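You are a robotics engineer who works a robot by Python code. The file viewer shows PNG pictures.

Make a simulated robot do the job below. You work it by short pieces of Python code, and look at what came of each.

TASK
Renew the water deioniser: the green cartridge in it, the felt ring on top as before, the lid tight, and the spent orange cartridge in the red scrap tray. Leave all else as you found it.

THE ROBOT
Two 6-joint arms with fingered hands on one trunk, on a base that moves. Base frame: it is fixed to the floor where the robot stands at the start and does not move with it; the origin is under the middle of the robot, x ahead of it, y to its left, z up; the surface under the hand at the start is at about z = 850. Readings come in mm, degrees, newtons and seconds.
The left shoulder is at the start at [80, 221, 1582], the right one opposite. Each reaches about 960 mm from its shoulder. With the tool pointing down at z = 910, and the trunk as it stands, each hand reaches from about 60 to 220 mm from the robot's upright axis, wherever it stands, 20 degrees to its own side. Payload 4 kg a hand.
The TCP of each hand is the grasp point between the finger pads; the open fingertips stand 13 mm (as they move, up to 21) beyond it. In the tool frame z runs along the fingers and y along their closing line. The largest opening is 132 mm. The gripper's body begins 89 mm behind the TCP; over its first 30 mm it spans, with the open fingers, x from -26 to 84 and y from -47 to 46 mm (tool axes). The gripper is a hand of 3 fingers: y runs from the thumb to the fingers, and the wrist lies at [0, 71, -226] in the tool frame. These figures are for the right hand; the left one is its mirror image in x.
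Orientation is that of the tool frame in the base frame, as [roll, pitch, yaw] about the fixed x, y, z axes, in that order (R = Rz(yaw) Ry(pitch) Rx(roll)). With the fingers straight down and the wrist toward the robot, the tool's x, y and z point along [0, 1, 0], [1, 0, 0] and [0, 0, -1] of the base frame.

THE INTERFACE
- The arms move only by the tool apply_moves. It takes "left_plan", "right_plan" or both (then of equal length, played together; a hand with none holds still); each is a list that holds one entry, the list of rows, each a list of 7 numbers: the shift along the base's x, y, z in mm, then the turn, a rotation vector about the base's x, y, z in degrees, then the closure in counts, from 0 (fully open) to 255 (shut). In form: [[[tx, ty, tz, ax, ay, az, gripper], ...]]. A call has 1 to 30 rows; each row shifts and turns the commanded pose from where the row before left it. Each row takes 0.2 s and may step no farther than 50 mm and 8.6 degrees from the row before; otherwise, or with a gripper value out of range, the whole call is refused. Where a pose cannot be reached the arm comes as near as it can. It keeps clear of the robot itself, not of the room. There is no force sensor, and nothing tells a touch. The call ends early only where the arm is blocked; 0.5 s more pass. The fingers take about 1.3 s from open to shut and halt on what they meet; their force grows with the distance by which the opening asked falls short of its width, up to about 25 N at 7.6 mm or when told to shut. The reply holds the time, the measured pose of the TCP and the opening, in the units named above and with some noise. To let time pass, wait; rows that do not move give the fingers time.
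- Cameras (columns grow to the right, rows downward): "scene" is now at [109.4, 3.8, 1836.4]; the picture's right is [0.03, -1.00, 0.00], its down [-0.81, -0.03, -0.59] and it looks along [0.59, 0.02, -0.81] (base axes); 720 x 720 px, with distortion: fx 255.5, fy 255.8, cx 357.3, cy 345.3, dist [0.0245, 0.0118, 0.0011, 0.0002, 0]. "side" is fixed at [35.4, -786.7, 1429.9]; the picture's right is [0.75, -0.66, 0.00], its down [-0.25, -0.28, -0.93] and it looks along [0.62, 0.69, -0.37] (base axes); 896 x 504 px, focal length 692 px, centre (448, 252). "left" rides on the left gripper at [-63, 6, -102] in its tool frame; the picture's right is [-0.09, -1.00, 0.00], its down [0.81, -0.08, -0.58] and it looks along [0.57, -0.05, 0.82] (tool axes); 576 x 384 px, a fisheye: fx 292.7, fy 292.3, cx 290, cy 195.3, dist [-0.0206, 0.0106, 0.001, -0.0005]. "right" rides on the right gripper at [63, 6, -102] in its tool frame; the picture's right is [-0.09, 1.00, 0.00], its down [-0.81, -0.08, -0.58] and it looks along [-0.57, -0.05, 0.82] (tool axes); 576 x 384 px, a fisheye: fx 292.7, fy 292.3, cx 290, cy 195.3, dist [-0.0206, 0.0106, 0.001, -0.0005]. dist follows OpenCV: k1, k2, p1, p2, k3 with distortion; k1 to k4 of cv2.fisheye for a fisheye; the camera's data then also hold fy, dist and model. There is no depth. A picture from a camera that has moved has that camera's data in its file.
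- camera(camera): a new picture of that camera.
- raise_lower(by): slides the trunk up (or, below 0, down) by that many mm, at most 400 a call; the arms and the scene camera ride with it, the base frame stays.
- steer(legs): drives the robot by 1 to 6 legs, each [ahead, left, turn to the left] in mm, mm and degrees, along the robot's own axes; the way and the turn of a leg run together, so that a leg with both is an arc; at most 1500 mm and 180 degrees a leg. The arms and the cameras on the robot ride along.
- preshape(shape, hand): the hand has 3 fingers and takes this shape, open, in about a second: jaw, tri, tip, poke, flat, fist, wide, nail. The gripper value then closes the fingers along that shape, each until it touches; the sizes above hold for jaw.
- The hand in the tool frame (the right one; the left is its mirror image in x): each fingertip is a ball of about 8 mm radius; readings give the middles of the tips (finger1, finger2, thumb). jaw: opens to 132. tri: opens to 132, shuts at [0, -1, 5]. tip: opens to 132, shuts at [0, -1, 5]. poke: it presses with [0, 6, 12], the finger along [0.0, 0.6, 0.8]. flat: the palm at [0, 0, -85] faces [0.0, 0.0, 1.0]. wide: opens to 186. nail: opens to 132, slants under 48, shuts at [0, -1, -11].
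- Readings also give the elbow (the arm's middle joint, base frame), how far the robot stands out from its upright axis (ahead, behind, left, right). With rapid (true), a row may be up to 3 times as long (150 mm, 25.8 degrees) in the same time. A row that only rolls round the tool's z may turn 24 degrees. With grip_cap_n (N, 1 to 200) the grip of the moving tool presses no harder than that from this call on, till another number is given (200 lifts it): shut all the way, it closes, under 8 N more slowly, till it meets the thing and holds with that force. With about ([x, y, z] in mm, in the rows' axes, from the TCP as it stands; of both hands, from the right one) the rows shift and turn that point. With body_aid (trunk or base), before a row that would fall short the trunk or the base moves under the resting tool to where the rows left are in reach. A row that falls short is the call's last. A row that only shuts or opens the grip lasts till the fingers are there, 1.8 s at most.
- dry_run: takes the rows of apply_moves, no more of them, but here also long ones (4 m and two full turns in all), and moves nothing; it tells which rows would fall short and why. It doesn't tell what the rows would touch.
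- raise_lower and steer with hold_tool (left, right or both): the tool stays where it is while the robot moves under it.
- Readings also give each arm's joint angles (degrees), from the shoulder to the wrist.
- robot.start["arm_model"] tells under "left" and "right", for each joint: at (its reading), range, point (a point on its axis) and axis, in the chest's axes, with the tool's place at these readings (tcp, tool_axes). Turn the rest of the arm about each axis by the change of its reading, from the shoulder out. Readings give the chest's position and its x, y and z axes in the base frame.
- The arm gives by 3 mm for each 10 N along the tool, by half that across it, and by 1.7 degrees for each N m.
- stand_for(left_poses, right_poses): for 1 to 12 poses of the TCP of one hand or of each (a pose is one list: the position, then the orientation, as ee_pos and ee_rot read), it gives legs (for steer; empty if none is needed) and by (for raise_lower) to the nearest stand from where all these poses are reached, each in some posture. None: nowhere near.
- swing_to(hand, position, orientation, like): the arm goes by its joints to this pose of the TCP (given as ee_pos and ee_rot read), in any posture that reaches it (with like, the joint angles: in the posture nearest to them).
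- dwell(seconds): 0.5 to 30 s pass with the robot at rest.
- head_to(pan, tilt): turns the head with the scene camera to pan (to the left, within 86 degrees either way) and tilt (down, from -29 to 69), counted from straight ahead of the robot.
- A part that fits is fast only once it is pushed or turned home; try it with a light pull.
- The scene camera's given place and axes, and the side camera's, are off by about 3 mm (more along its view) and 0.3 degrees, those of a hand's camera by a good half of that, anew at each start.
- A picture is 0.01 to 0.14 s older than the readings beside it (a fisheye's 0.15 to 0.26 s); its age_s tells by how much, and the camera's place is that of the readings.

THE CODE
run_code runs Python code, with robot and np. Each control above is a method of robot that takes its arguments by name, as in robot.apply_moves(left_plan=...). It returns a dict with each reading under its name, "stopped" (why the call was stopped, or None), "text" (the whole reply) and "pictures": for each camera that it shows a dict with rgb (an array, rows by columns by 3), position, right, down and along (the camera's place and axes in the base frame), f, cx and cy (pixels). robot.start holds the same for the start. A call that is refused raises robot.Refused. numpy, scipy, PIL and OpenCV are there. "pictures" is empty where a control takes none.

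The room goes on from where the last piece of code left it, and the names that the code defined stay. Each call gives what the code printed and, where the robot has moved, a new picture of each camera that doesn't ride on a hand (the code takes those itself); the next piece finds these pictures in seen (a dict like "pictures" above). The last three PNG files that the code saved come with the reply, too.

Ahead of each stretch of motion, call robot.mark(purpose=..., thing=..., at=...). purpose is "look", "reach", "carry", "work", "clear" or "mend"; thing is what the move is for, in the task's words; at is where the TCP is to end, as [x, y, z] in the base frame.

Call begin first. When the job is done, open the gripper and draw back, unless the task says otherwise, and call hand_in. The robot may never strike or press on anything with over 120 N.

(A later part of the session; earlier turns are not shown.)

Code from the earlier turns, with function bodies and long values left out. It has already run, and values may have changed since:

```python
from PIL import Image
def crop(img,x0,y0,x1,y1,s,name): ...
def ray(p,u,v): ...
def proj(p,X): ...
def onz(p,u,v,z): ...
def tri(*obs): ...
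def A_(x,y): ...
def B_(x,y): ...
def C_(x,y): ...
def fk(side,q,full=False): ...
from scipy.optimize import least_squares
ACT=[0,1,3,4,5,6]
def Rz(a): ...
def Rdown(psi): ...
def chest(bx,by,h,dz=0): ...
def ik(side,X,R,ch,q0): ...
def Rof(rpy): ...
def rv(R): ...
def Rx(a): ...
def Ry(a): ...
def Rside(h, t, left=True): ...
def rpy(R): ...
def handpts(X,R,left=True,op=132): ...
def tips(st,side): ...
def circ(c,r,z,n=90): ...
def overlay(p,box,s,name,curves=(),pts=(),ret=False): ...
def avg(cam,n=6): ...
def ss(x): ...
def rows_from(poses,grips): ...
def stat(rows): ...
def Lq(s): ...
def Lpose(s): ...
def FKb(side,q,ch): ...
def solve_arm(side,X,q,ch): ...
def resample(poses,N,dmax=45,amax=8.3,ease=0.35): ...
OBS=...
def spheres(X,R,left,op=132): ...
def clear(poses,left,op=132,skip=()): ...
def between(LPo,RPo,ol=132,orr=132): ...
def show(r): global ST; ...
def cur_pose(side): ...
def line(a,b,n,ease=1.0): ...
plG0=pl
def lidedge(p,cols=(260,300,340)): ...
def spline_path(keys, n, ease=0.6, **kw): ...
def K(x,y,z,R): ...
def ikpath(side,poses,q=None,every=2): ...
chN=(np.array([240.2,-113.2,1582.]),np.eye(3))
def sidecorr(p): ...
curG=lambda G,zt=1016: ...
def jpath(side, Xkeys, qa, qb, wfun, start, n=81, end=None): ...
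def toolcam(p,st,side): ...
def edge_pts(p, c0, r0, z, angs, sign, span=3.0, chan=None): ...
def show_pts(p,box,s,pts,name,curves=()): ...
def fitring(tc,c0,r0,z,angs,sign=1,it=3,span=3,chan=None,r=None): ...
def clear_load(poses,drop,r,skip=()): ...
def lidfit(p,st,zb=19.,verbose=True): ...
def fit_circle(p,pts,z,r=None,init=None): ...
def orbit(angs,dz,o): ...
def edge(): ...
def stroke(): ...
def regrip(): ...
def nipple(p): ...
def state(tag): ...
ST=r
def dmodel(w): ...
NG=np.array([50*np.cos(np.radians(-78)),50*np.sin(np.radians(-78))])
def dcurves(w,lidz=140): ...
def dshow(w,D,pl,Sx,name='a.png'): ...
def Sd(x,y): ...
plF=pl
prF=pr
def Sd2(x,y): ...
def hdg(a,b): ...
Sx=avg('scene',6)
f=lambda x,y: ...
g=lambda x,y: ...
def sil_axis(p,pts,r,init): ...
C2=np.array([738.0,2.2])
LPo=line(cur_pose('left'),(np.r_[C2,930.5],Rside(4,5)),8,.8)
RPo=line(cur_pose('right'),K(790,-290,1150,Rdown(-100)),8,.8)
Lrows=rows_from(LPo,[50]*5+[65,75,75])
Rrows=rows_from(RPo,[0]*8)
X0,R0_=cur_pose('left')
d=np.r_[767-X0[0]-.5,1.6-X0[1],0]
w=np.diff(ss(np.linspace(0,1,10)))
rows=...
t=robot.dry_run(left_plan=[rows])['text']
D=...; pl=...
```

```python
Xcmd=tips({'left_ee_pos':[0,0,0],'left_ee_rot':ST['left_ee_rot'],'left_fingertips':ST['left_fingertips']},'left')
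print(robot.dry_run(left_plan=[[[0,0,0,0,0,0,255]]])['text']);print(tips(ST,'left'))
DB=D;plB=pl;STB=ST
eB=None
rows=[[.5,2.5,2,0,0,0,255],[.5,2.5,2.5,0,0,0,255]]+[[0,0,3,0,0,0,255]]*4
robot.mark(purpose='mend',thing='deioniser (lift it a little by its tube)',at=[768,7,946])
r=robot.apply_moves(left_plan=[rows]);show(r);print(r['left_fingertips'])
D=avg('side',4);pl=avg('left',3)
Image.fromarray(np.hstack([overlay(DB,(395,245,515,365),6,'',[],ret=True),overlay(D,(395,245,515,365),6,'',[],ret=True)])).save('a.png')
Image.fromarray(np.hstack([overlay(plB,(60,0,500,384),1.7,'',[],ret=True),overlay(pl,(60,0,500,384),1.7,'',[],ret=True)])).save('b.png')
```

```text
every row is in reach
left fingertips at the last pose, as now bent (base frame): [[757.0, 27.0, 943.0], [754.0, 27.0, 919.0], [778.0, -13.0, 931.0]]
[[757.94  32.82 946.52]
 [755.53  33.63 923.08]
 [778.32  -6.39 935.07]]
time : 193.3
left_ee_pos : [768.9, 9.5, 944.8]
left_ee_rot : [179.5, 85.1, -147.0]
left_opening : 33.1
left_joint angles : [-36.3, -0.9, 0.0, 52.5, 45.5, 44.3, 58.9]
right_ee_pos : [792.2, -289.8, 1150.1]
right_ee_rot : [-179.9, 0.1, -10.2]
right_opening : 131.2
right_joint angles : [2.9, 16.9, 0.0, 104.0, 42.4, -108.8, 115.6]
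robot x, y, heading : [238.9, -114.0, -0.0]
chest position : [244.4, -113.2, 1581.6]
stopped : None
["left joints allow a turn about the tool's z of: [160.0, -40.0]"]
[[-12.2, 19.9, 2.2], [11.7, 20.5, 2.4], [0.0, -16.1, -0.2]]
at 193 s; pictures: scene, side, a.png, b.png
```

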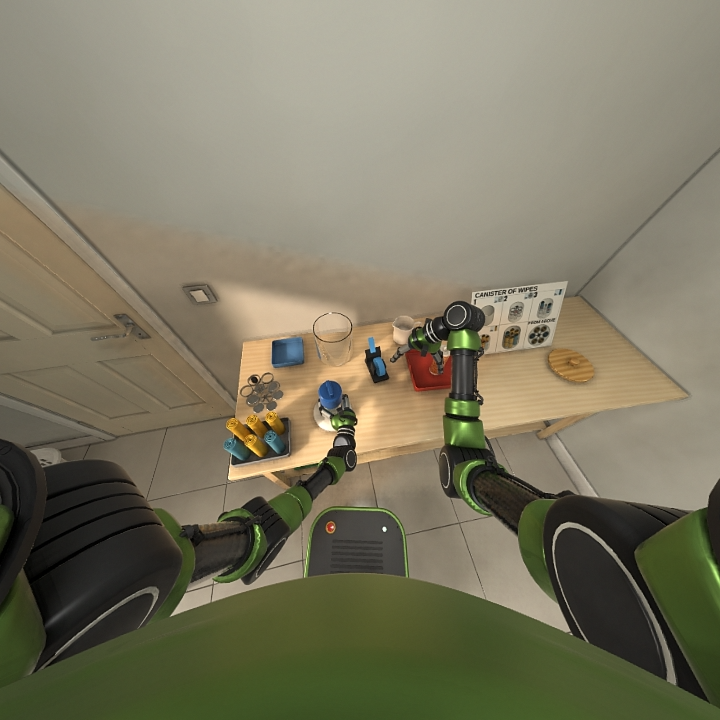

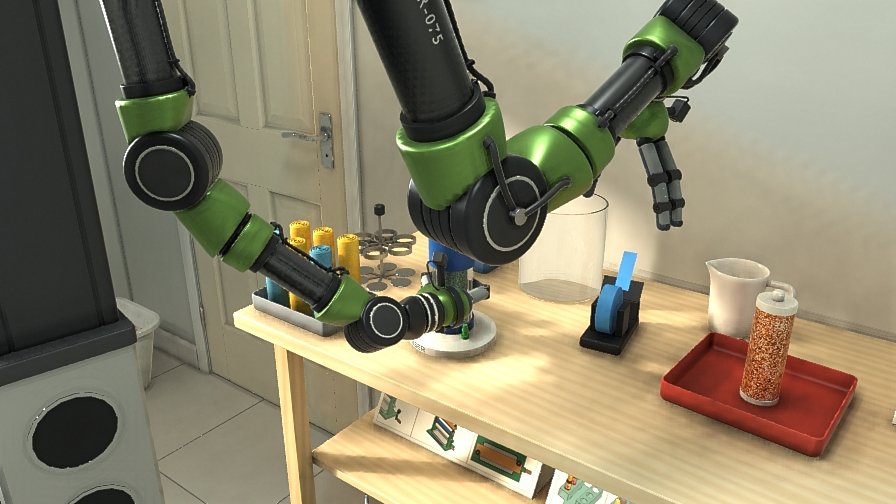

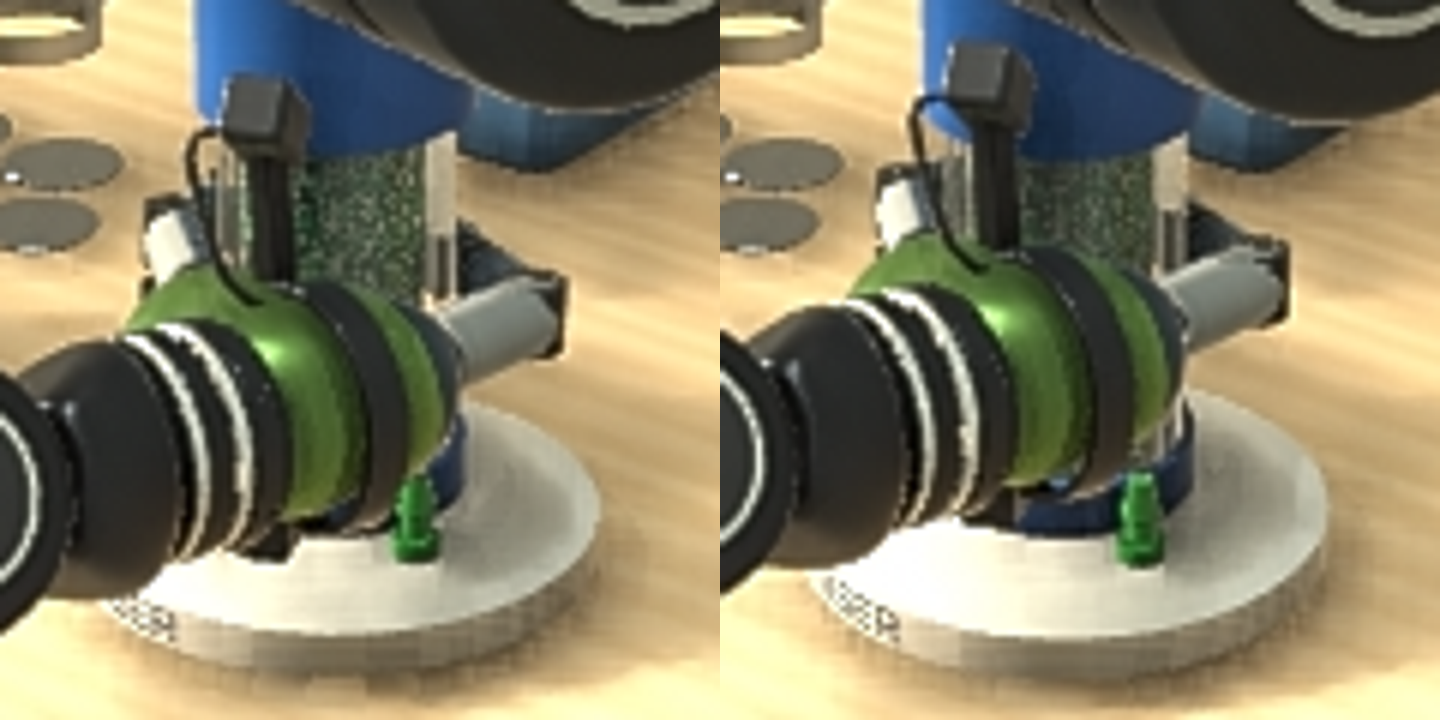

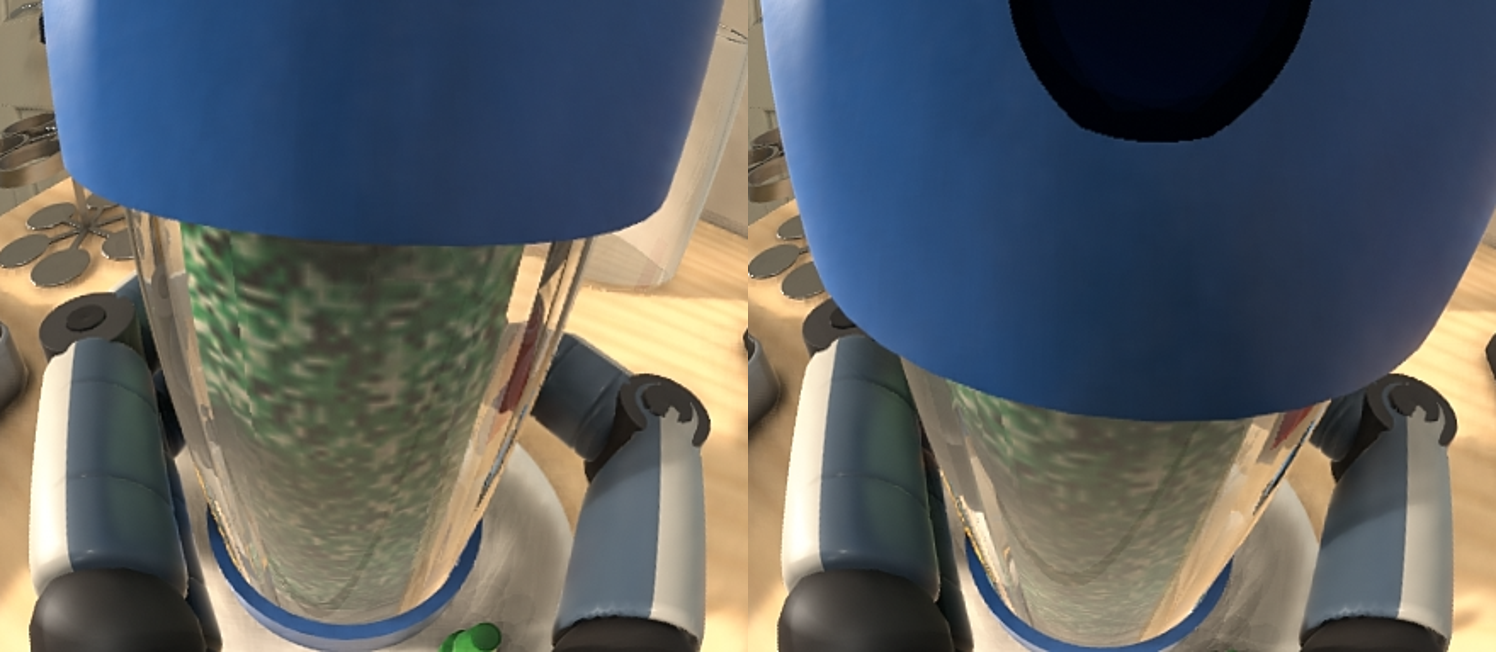

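```python
OBS['deion']=(739,-3,39,1055);OBS['cart']=(739,-3,30,1078);OBS['dbase']=(739,-3,76,868);OBS['nipG']=(724,-51,7,901);OBS['nipB']=(754,45,7,901)
X0=np.array([767.5,6.6,947.5]);R0_=Rside(33.5,5)
h33=np.array([np.cos(np.radians(33)),np.sin(np.radians(33)),0])
best=None
for end in ((632,-8,975,5),(640,-10,975,8),(650,-15,970,10)):
    LPo=spline_path([(X0,R0_),(X0-45*h33,Rside(28,5)),K(*end[:3],Rside(end[3],5))],11,round=12)
    Lrows=[[0,0,-2,0,0,0,190],[0,0,0,0,0,0,20]]+rows_from(LPo,[0]*30)
    t=robot.dry_run(left_plan=[Lrows])['text'];print(end,stat(Lrows),t.split('\n')[0])
    print([clear([p],True,125)[0] for p in LPo])
    if t.startswith('every'): best=Lrows;break
if best:
    robot.mark(purpose='clear',thing='deioniser tube (let go and draw back)',at=[float(x) for x in end[:3]])
    r=robot.apply_moves(left_plan=[best]);show(r)
    D=avg('side',4);pl=avg('left',3);Sx=avg('scene',4)
    overlay(pl,(0,0,576,384),2,'a.png',dcurves([739,-3,851,0,0,-29]))
```

```text
(632, -8, 975, 5) (13, np.float64(17.1), np.float64(3.6)) every row is in reach
[('deion', (0, 0)), ('deion', (7, 0)), ('deion', (13, 0)), ('deion', (17, 0)), ('deion', (22, 0)), ('deion', (27, 0)), ('deion', (30, 0)), ('deion', (38, 0)), ('deion', (47, 0)), ('deion', (57, 0)), ('deion', (66, 0)), ('deion', (72, 0))]
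time : 197.6
left_ee_pos : [632.1, -8.9, 973.4]
left_ee_rot : [178.9, 84.8, -175.9]
left_opening : 130.7
left_joint angles : [-37.7, -27.8, 0.0, 80.1, 5.2, 33.8, 89.1]
right_ee_pos : [790.0, -289.3, 1149.4]
right_ee_rot : [180.0, 0.0, -10.2]
right_opening : 131.2
right_joint angles : [2.9, 17.1, 0.0, 103.5, 42.3, -108.6, 115.5]
robot x, y, heading : [238.8, -113.9, -0.0]
chest position : [239.3, -114.1, 1582.6]
stopped : None
["left joints allow a turn about the tool's z of: [20.0, -120.0]"]
at 198 s; pictures: scene, side, a.png
```

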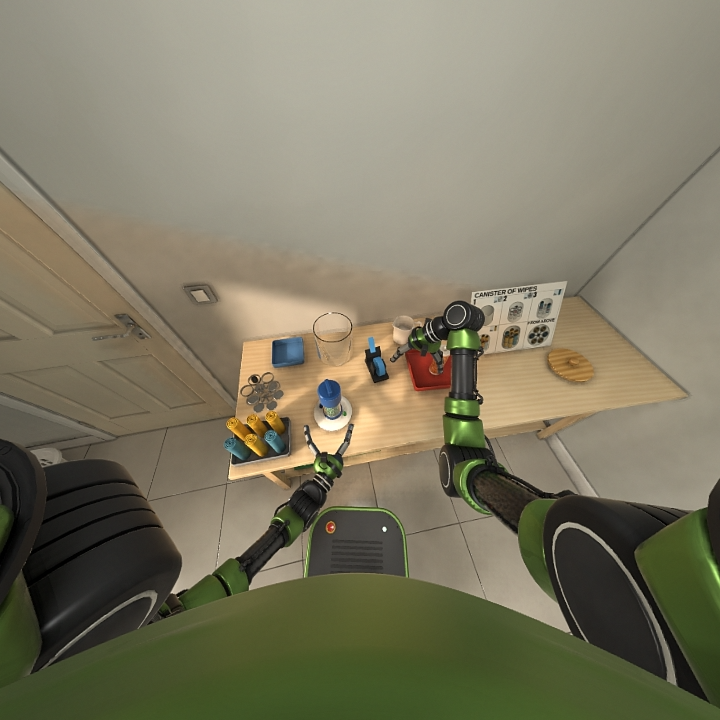

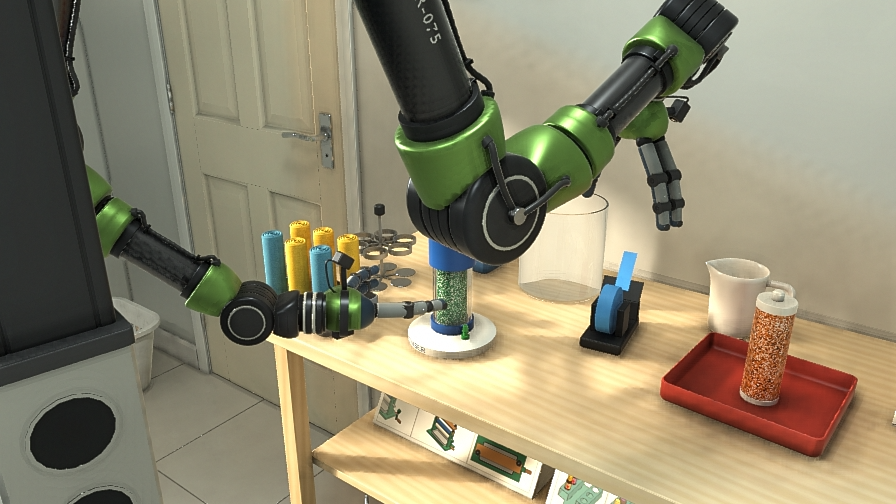

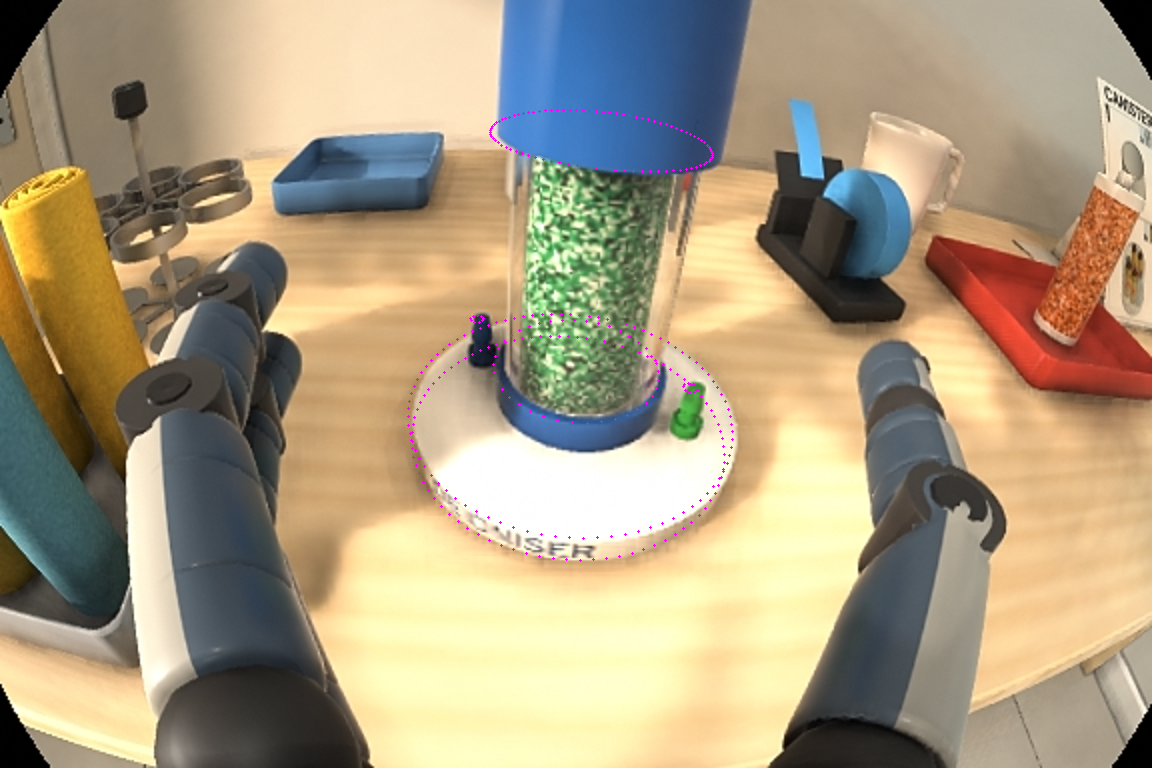

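```python
print(NG); print(OBS)
for k in ST:
    if k not in('text','pictures'): print(k,ST[k])
Dn=avg('side',6); pln=avg('left',6); Sn=avg('scene',4); prn=avg('right',4)
dshow([739,-4.5,851,0,0,-29],Dn,pln,None)
Image.fromarray(Dn['rgb']).resize((1344,756),Image.BICUBIC).save('b.png')
Image.fromarray(Sn['rgb'][150:550,160:560]).resize((1000,1000),Image.BICUBIC).save('c.png')
```

```text
[ 10.4  -48.91]
{'roll1': (596, 174, 20, 1002), 'roll2': (660, 186, 20, 1002), 'roll3': (572, 294, 20, 1002), 'roll4': (584, 234, 20, 1002), 'roll5': (648, 246, 20, 1002), 'roll6': (636, 306, 20, 1002), 'rack': (800, 282, 80, 960), 'knob': (800, 282, 12, 1010), 'glass': (1020, 10, 82, 1055), 'tape': (940, -180, 60, 940), 'tapetip': (1025, -150, 30, 975), 'jug': (1130, -320, 60, 980), 'deion': (739, -3, 39, 1055), 'dbase': (739, -3, 76, 868), 'gtray1': (600, 175, 45, 882), 'gtray2': (660, 195, 45, 882), 'gtray3': (560, 300, 40, 882), 'orange': (946, -446, 26, 1028), 'cart': (739, -3, 30, 1078), 'nipG': (724, -51, 7, 901), 'nipB': (754, 45, 7, 901)}
stopped None
time 197.6
left_ee_pos [632.1, -8.9, 973.4]
left_ee_rot [178.9, 84.8, -175.9]
left_opening 130.7
left_shape jaw
left_fingertips [[-12.2, 74.0, 4.8], [11.8, 73.4, 5.1], [-0.6, -76.4, 3.7]]
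left_joint angles [-37.7, -27.8, 0.0, 80.1, 5.2, 33.8, 89.1]
left_elbow [204.0, 191.6, 1228.4]
right_ee_pos [790.0, -289.3, 1149.4]
right_ee_rot [180.0, 0.0, -10.2]
right_opening 131.2
right_shape jaw
right_fingertips [[11.8, 74.3, 5.2], [-11.8, 74.0, 5.2], [0.2, -74.9, 3.8]]
right_joint angles [2.9, 17.1, 0.0, 103.5, 42.3, -108.6, 115.5]
right_elbow [462.6, -339.6, 1236.7]
left joints allow a turn about the tool's z of [20.0, -120.0]
trunk travel left (down, up) [-835.0, 5.0]
robot x, y, heading [238.8, -113.9, -0.0]
stands out [642.0, 290.0, 388.0, 305.0]
chest position [239.3, -114.1, 1582.6]
chest axes [[1.0, -0.0012, -0.0012], [0.0012, 1.0, -0.0002], [0.0012, 0.0002, 1.0]]
head pan, tilt [1.8, 53.5]
at 198 s; pictures: a.png, b.png, c.png
```

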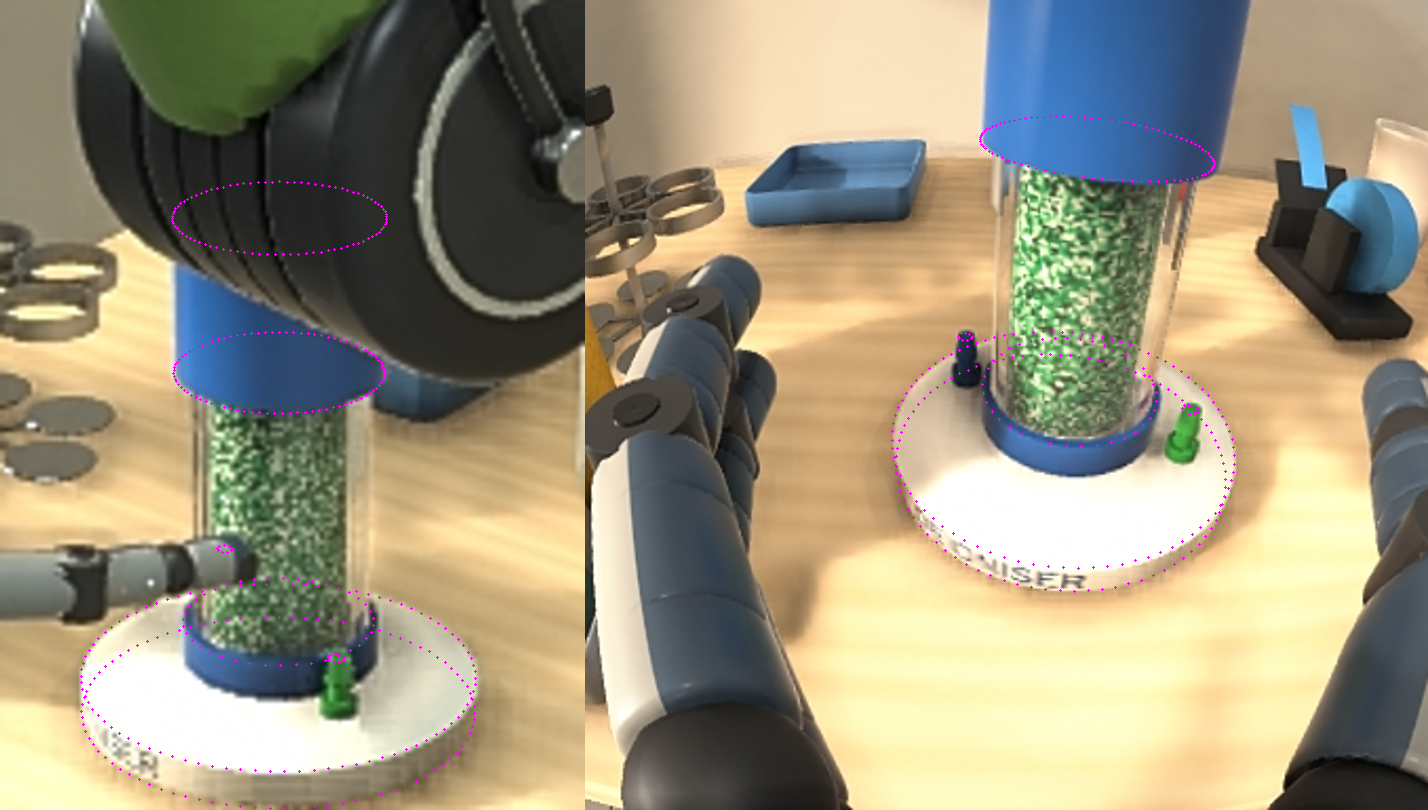

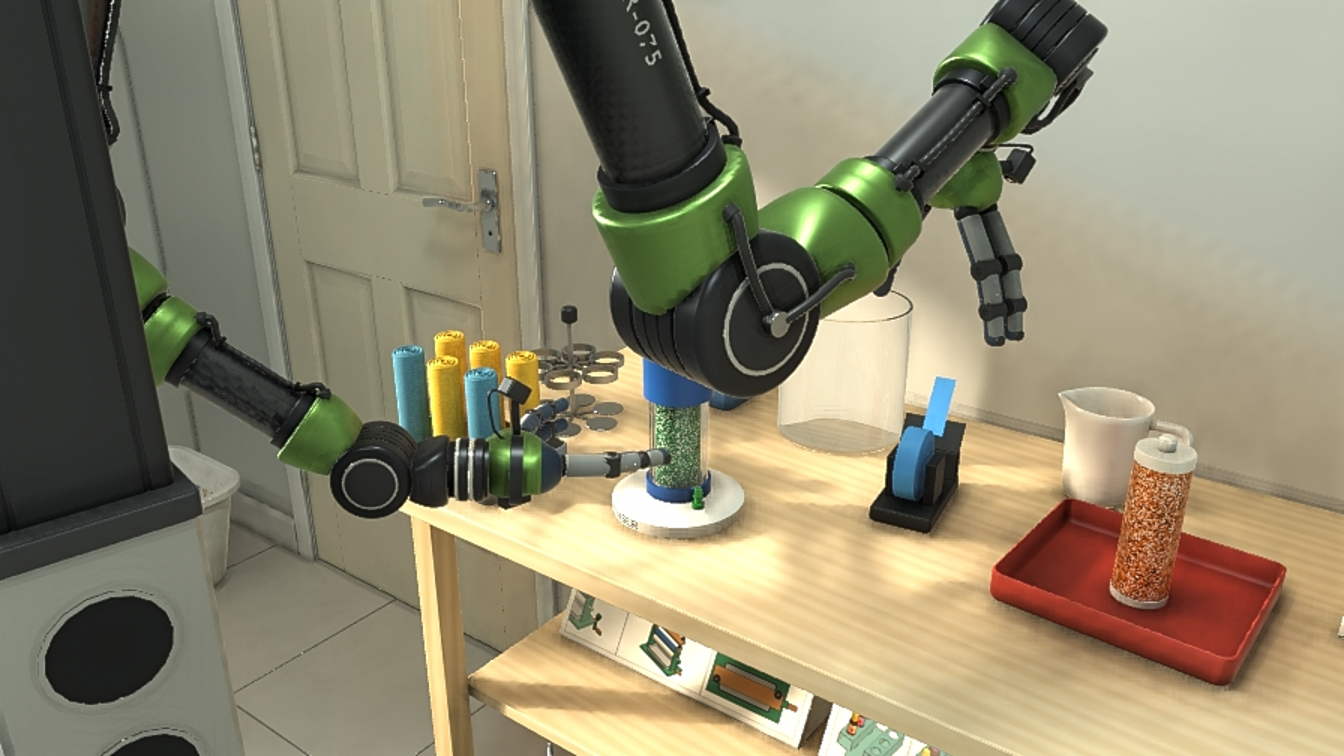

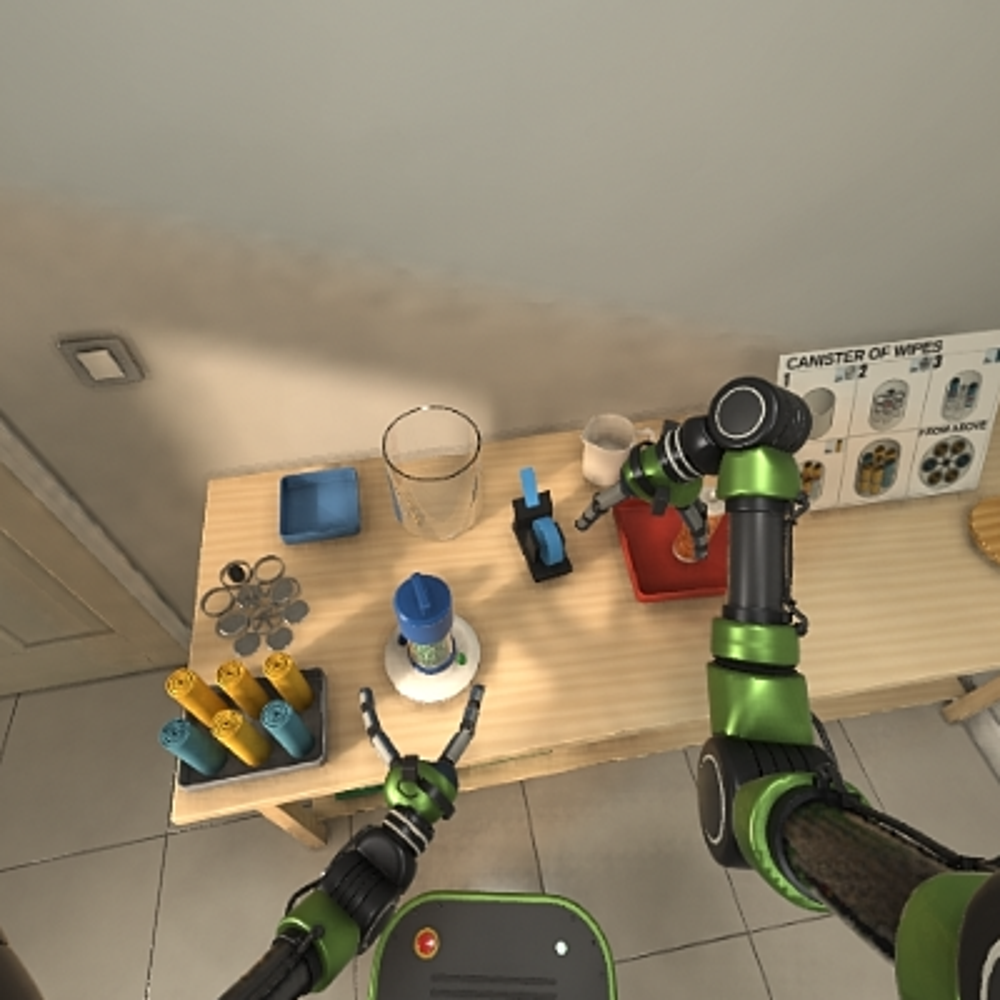

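```python
C0=np.array([739,-4.5])
OBS['deion']=(739,-4.5,39,1055)
a=cur_pose('right')
R0=Rdown(-100)
keys=[a,K(742,-25,1128,R0),K(*C0,1100,R0),K(*C0,1017,R0)]
RP=spline_path(keys,14,round=10)
gr=list(np.clip(np.linspace(0,90,14),0,45))
rowsR=rows_from(RP,gr);print(stat(rowsR))
for X,R in RP: print(X.round(1))
print(clear(RP,False,108,skip=('deion','cart')))
print(clear(RP[:11],False,108))
print(between([cur_pose('left')]*len(RP),RP))
print(robot.dry_run(right_plan=[rowsR])['text'][:400])
P2=RP+line(RP[-1],K(*C0,1032,R0),2)[1:]+line(K(*C0,1032,R0),K(767,1.5,1032,Rdown(-71)),6)[1:]
print(ikpath('right',P2)[0])
print(robot.dry_run(right_plan=[rows_from(P2,[45]*len(P2))])['text'][:400])
```

```text
(14, np.float64(35.4), np.float64(0.0))
[ 790.  -289.3 1149.4]
[ 787.5 -275.3 1148.3]
[ 783.8 -255.3 1146.6]
[ 779.3 -230.4 1144.6]
[ 774.1 -201.6 1142.3]
[ 768.3 -169.8 1139.7]
[ 762.2 -136.1 1137. ]
[ 755.9 -101.3 1134.2]
[ 749.5  -66.6 1131.4]
[ 743.5  -33.1 1126.9]
[ 739.8  -10.2 1105.6]
[ 739.    -4.5 1077. ]
[ 739.    -4.5 1051.6]
[ 739.    -4.5 1031.3]
[ 739.    -4.5 1017. ]
[('nipB', (100, 14)), ('nipG', (102, 14)), ('roll2', (126, 14)), ('glass', (130, 14)), ('dbase', (133, 14))]
[('cart', (23, 10)), ('deion', (38, 10)), ('roll2', (162, 10)), ('glass', (180, 7)), ('orange', (185, 0))]
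(61, 14)
every row is in reach
right fingertips at the last pose, as now bent (base frame): [[739.0, -80.0, 1013.0], [716.0, -76.0, 1012.0], [753.0, 69.0, 1013.0]]
[(0, [3, 17, 103, 42, -108, 115], 0.0), (2, [-1, 16, 104, 41, -106, 118], 0.0), (4, [-8, 15, 105, 39, -102, 123], 0.0), (6, [-17, 15, 104, 35, -97, 128], 0.0), (8, [-25, 17, 100, 32, -91, 133], 0.0), (10, [-32, 18, 94, 29, -84, 136], 0.0), (12, [-32, 17, 86, 29, -76, 132], 0.0), (14, [-32, 16, 81, 30, -71, 129], 0.0), (16, [-32, 17, 84, 30, -73, 131], 0.0), (18, [-31, 19, 80, 33, -77, 123], 0.0), (20, [-30, 24, 73, 38, -84, 109], 0.0), (22, [-30, 26, 69, 39, -87, 102], 0.0)]
every row is in reach
right fingertips at the last pose, as now bent (base frame): [[804.0, -65.0, 1028.0], [781.0, -73.0, 1027.0], [744.0, 72.0, 1028.0]]
at 198 s; pictures: scene, side
```

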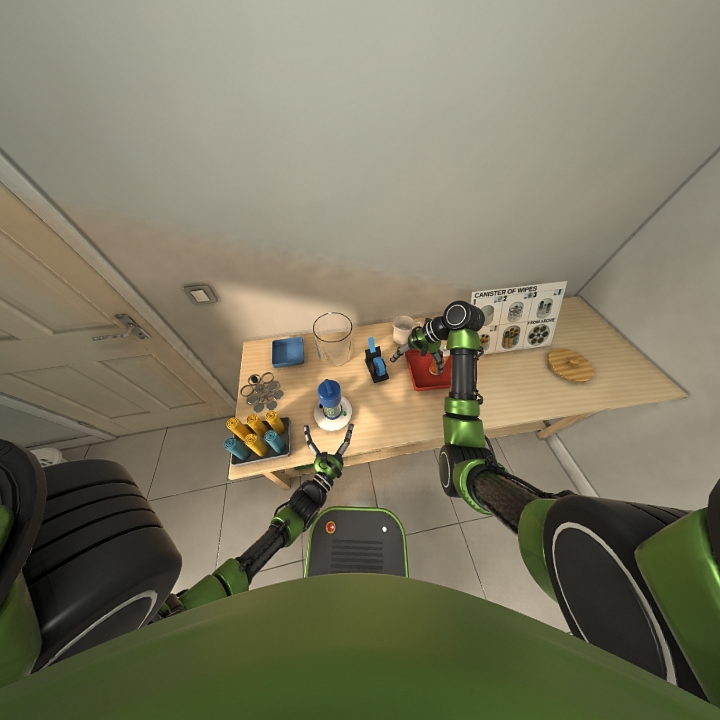

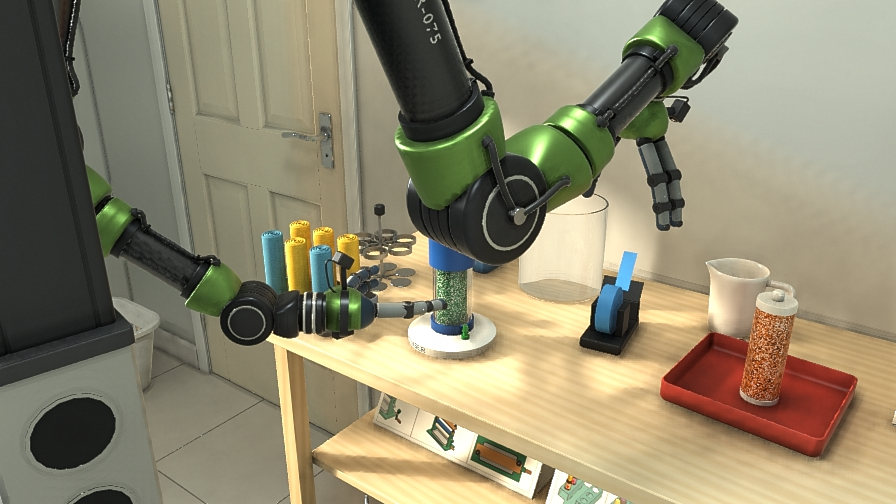

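```python
robot.mark(purpose="mend",thing="water deioniser",at=[739,-4.5,1017])
r=robot.apply_moves(right_plan=[rowsR]);show(r)
pr=avg('right',5);pl=avg('left',4)
tc,eb,et=lidfit(pr,ST)
print(len(eb),len(et))
try:
    print(fit_circle(tc,eb,26.,38.5,init=(0,2)),fit_circle(tc,et,-34.,38.5,init=(0,2)))
except Exception as e: print(e)
a=overlay(pr,(0,0,576,384),1.8,'',[circ(C0,38.5,991),circ(C0,38.5,1051),circ(C0,75,867)],ret=True)
Image.fromarray(a).save('a.png')
Image.fromarray(pl['rgb']).resize((1152,768),Image.BICUBIC).save('b.png')
```

```text
time : 201.6
left_ee_pos : [633.1, -8.5, 974.0]
left_ee_rot : [179.5, 84.8, -175.1]
left_opening : 130.7
left_joint angles : [-37.6, -27.8, 0.0, 80.2, 5.1, 33.8, 89.2]
right_ee_pos : [740.8, -4.8, 1017.0]
right_ee_rot : [180.0, -0.1, -10.1]
right_opening : 109.2
right_joint angles : [-32.5, 16.2, 0.0, 82.1, 30.0, -71.3, 129.6]
robot x, y, heading : [238.8, -113.9, -0.0]
chest position : [238.4, -112.7, 1581.8]
stopped : None
["right joints allow a turn about the tool's z of: [30.0, -80.0]"]
22 17
(array([-1.94,  2.98, 24.  ]), 0.25) (array([-4.07,  3.53, 24.  ]), 1.43)
at 202 s; pictures: scene, side, a.png, b.png
```

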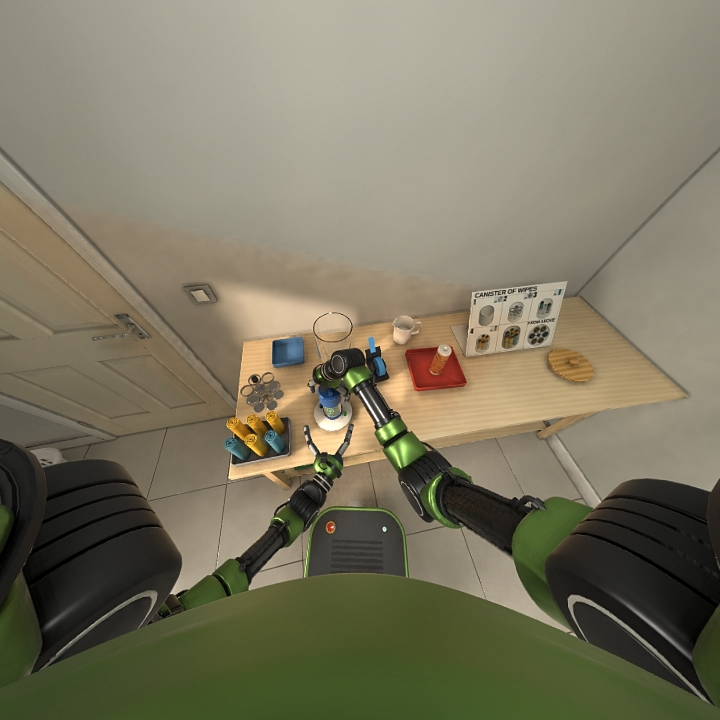

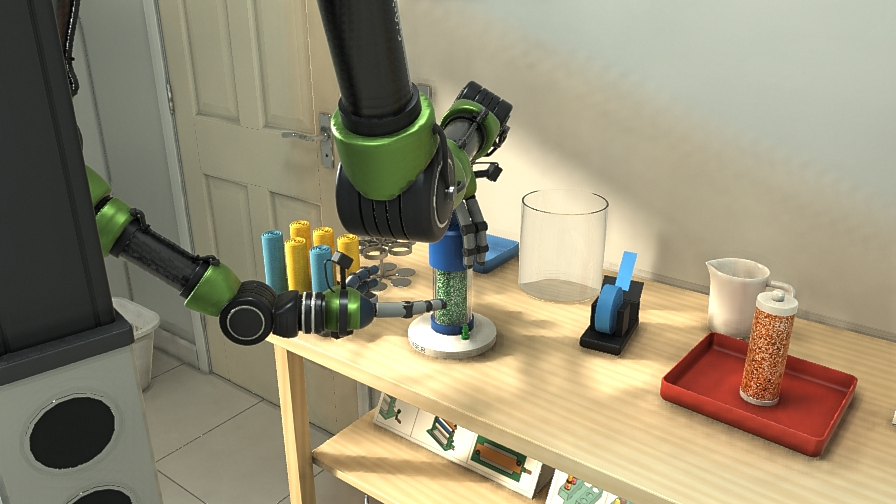

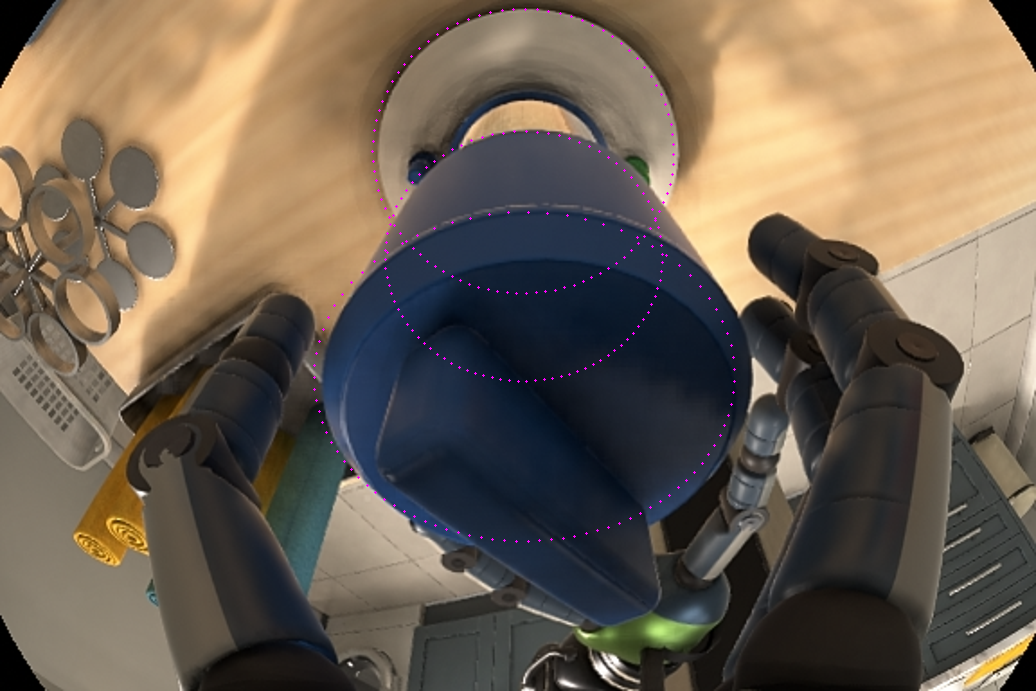

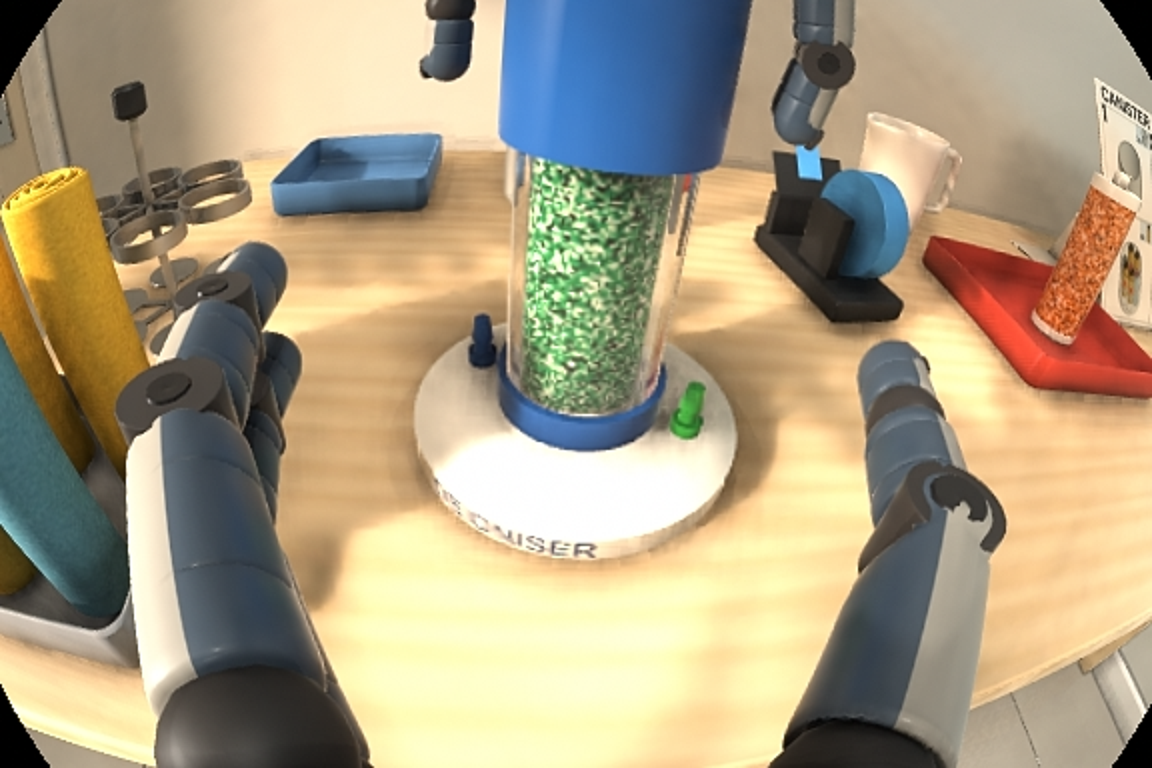

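```python
plA=pl;prA=pr;stA=dict(ST)
robot.mark(purpose="mend",thing="water deioniser",at=[739,-4.5,1033])
rows=[[-1.4,-0.2,0,0,0,0,75],[0,0,0,0,0,0,255],[0,0,0,0,0,0,255],[0,0,3,0,0,0,255],[0,0,5,0,0,0,255],[0,0,5,0,0,0,255],[0,0,3,0,0,0,255]]
r=robot.apply_moves(right_plan=[rows]);show(r)
print(ST['right_fingertips'])
pr=avg('right',5);pl=avg('left',5);D=avg('side',5)
dshow([739,-4.5,851,0,0,-29],D,pl,None)
a=overlay(pr,(0,0,576,384),1.8,'',[circ(C0,38.5,991),circ(C0,38.5,1051),circ(C0,75,867)],ret=True)
Image.fromarray(a).save('b.png')
```

```text
time : 205.5
left_ee_pos : [633.6, -6.3, 973.2]
left_ee_rot : [-179.6, 84.8, -174.3]
left_opening : 130.7
left_joint angles : [-37.8, -28.0, 0.0, 80.4, 5.3, 33.9, 88.9]
right_ee_pos : [740.3, -5.3, 1033.9]
right_ee_rot : [179.9, 0.0, -10.1]
right_opening : 68.5
right_joint angles : [-32.6, 15.8, 0.0, 85.4, 29.4, -73.7, 131.3]
robot x, y, heading : [238.8, -113.9, -0.0]
chest position : [242.0, -112.2, 1580.9]
stopped : None
["right joints allow a turn about the tool's z of: [30.0, -80.0]"]
[[11.6, 42.4, 5.1], [-11.8, 42.6, 5.2], [-0.2, -43.5, 3.4]]
at 206 s; pictures: scene, side, a.png, b.png
```

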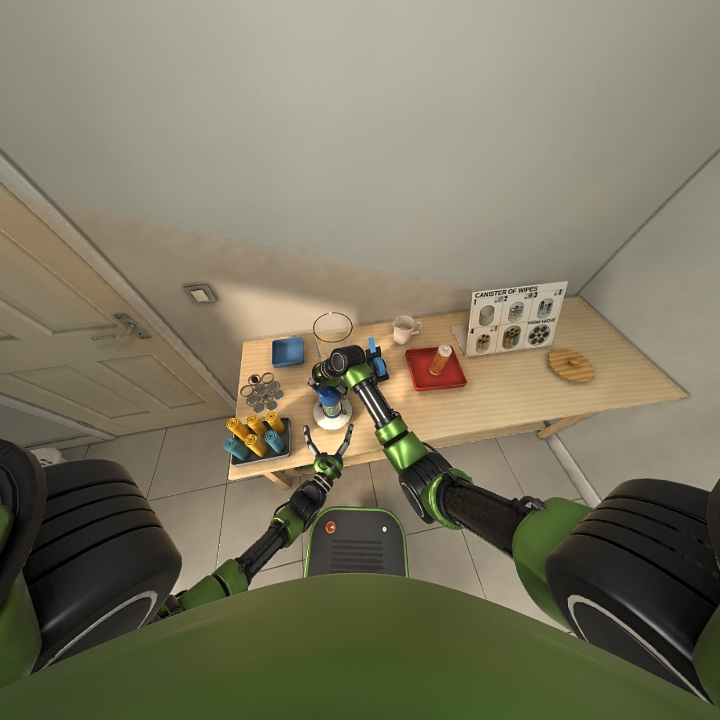

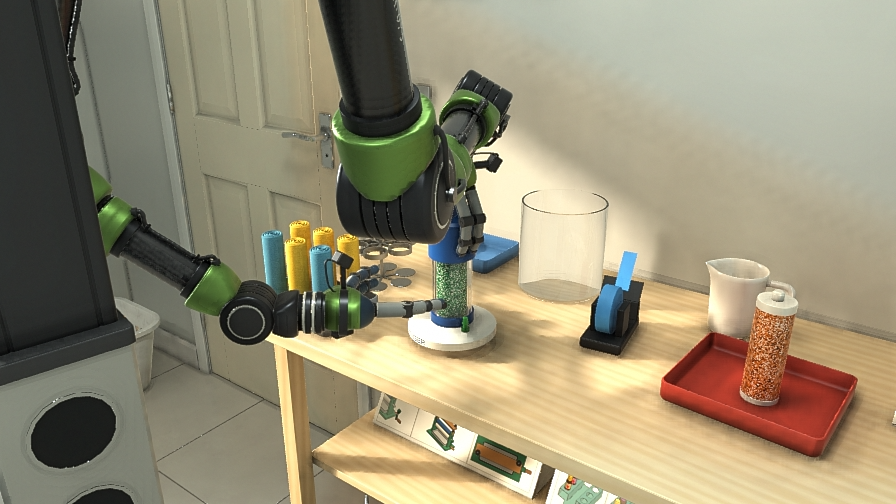

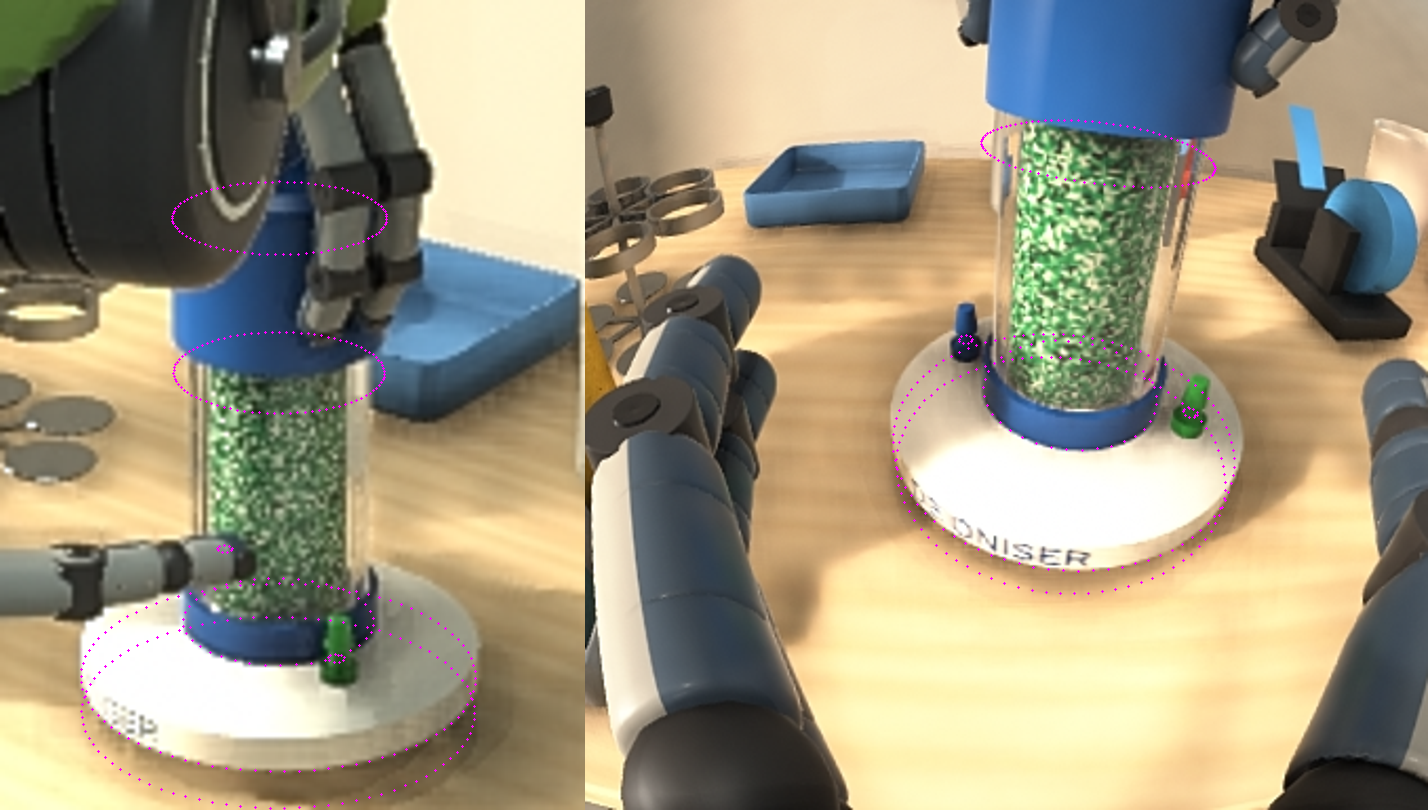

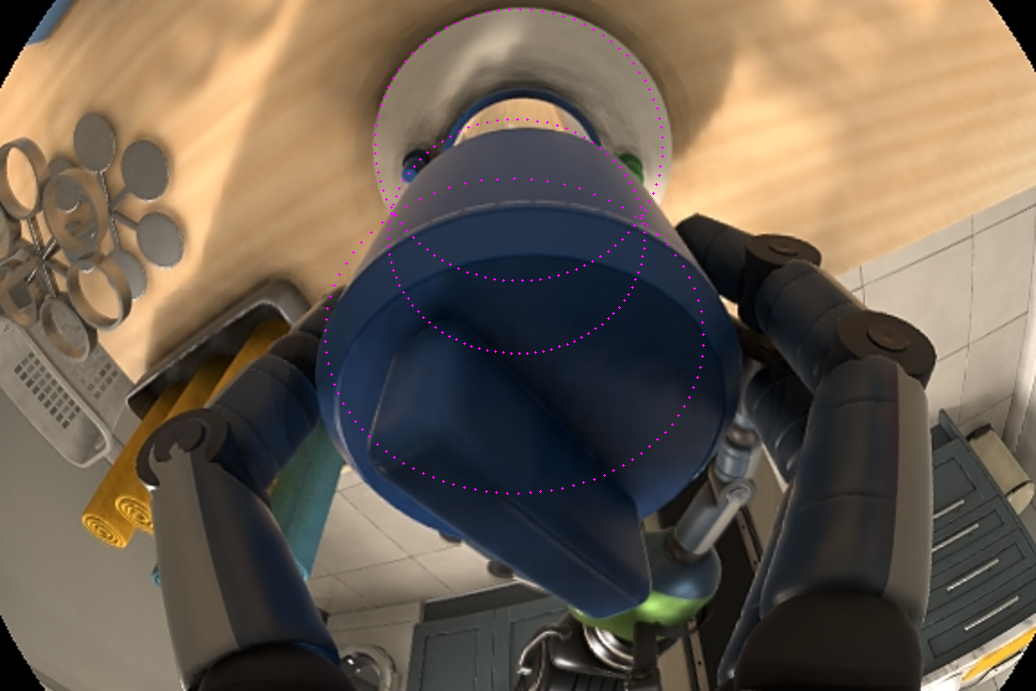

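```python
prB=pr
a=K(740,-5.3,1033,Rdown(-100))
b=K(767,1.5,1033,Rdown(-71))
c=K(767,1.5,1016.3,Rdown(-71))
P=line(a,b,9,ease=0.8)
dz=np.zeros(10);dz[8]=-1;dz[9]=-3.5
P=[(X+[0,0,d],R) for (X,R),d in zip(P,dz)]
P+=[K(767,1.5,z,Rdown(-71)) for z in (1025.5,1022,1019.3,1017.5,1016.3)]
rows=rows_from(P,[255]*len(P));print(stat(rows))
t=robot.dry_run(right_plan=[rows])['text'];print(t[:200])
assert t.startswith('every')
robot.mark(purpose="mend",thing="water deioniser",at=[767,1.5,1016.3])
r=robot.apply_moves(right_plan=[rows]);show(r)
pr=avg('right',5);pl=avg('left',5);D=avg('side',5)
dshow([767,1.5,851,0,0,0],D,pl,None)
C1=np.array([767,1.5])
a=overlay(pr,(0,0,576,384),1.8,'',[circ(C1,38.5,991),circ(C1,38.5,1051),circ(C1,75,867)],ret=True)
Image.fromarray(a).save('b.png')
```

```text
(14, np.float64(4.3), np.float64(4.5))
every row is in reach
right fingertips at the last pose, as now bent (base frame): [[791.0, -34.0, 1012.0], [768.0, -43.0, 1012.0], [752.0, 43.0, 1013.0]]
time : 209.0
left_ee_pos : [633.1, -6.1, 972.9]
left_ee_rot : [-179.6, 84.8, -174.2]
left_opening : 130.7
left_joint angles : [-37.8, -27.9, 0.0, 80.2, 5.4, 33.9, 88.9]
right_ee_pos : [766.2, 3.7, 1020.0]
right_ee_rot : [179.8, 0.1, 18.9]
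right_opening : 68.4
right_joint angles : [-30.0, 25.9, 0.0, 68.0, 39.1, -86.0, 101.0]
robot x, y, heading : [238.8, -113.9, -0.0]
chest position : [240.6, -112.3, 1581.7]
stopped : None
["right joints allow a turn about the tool's z of: [60.0, -280.0]"]
at 209 s; pictures: scene, side, a.png, b.png
```

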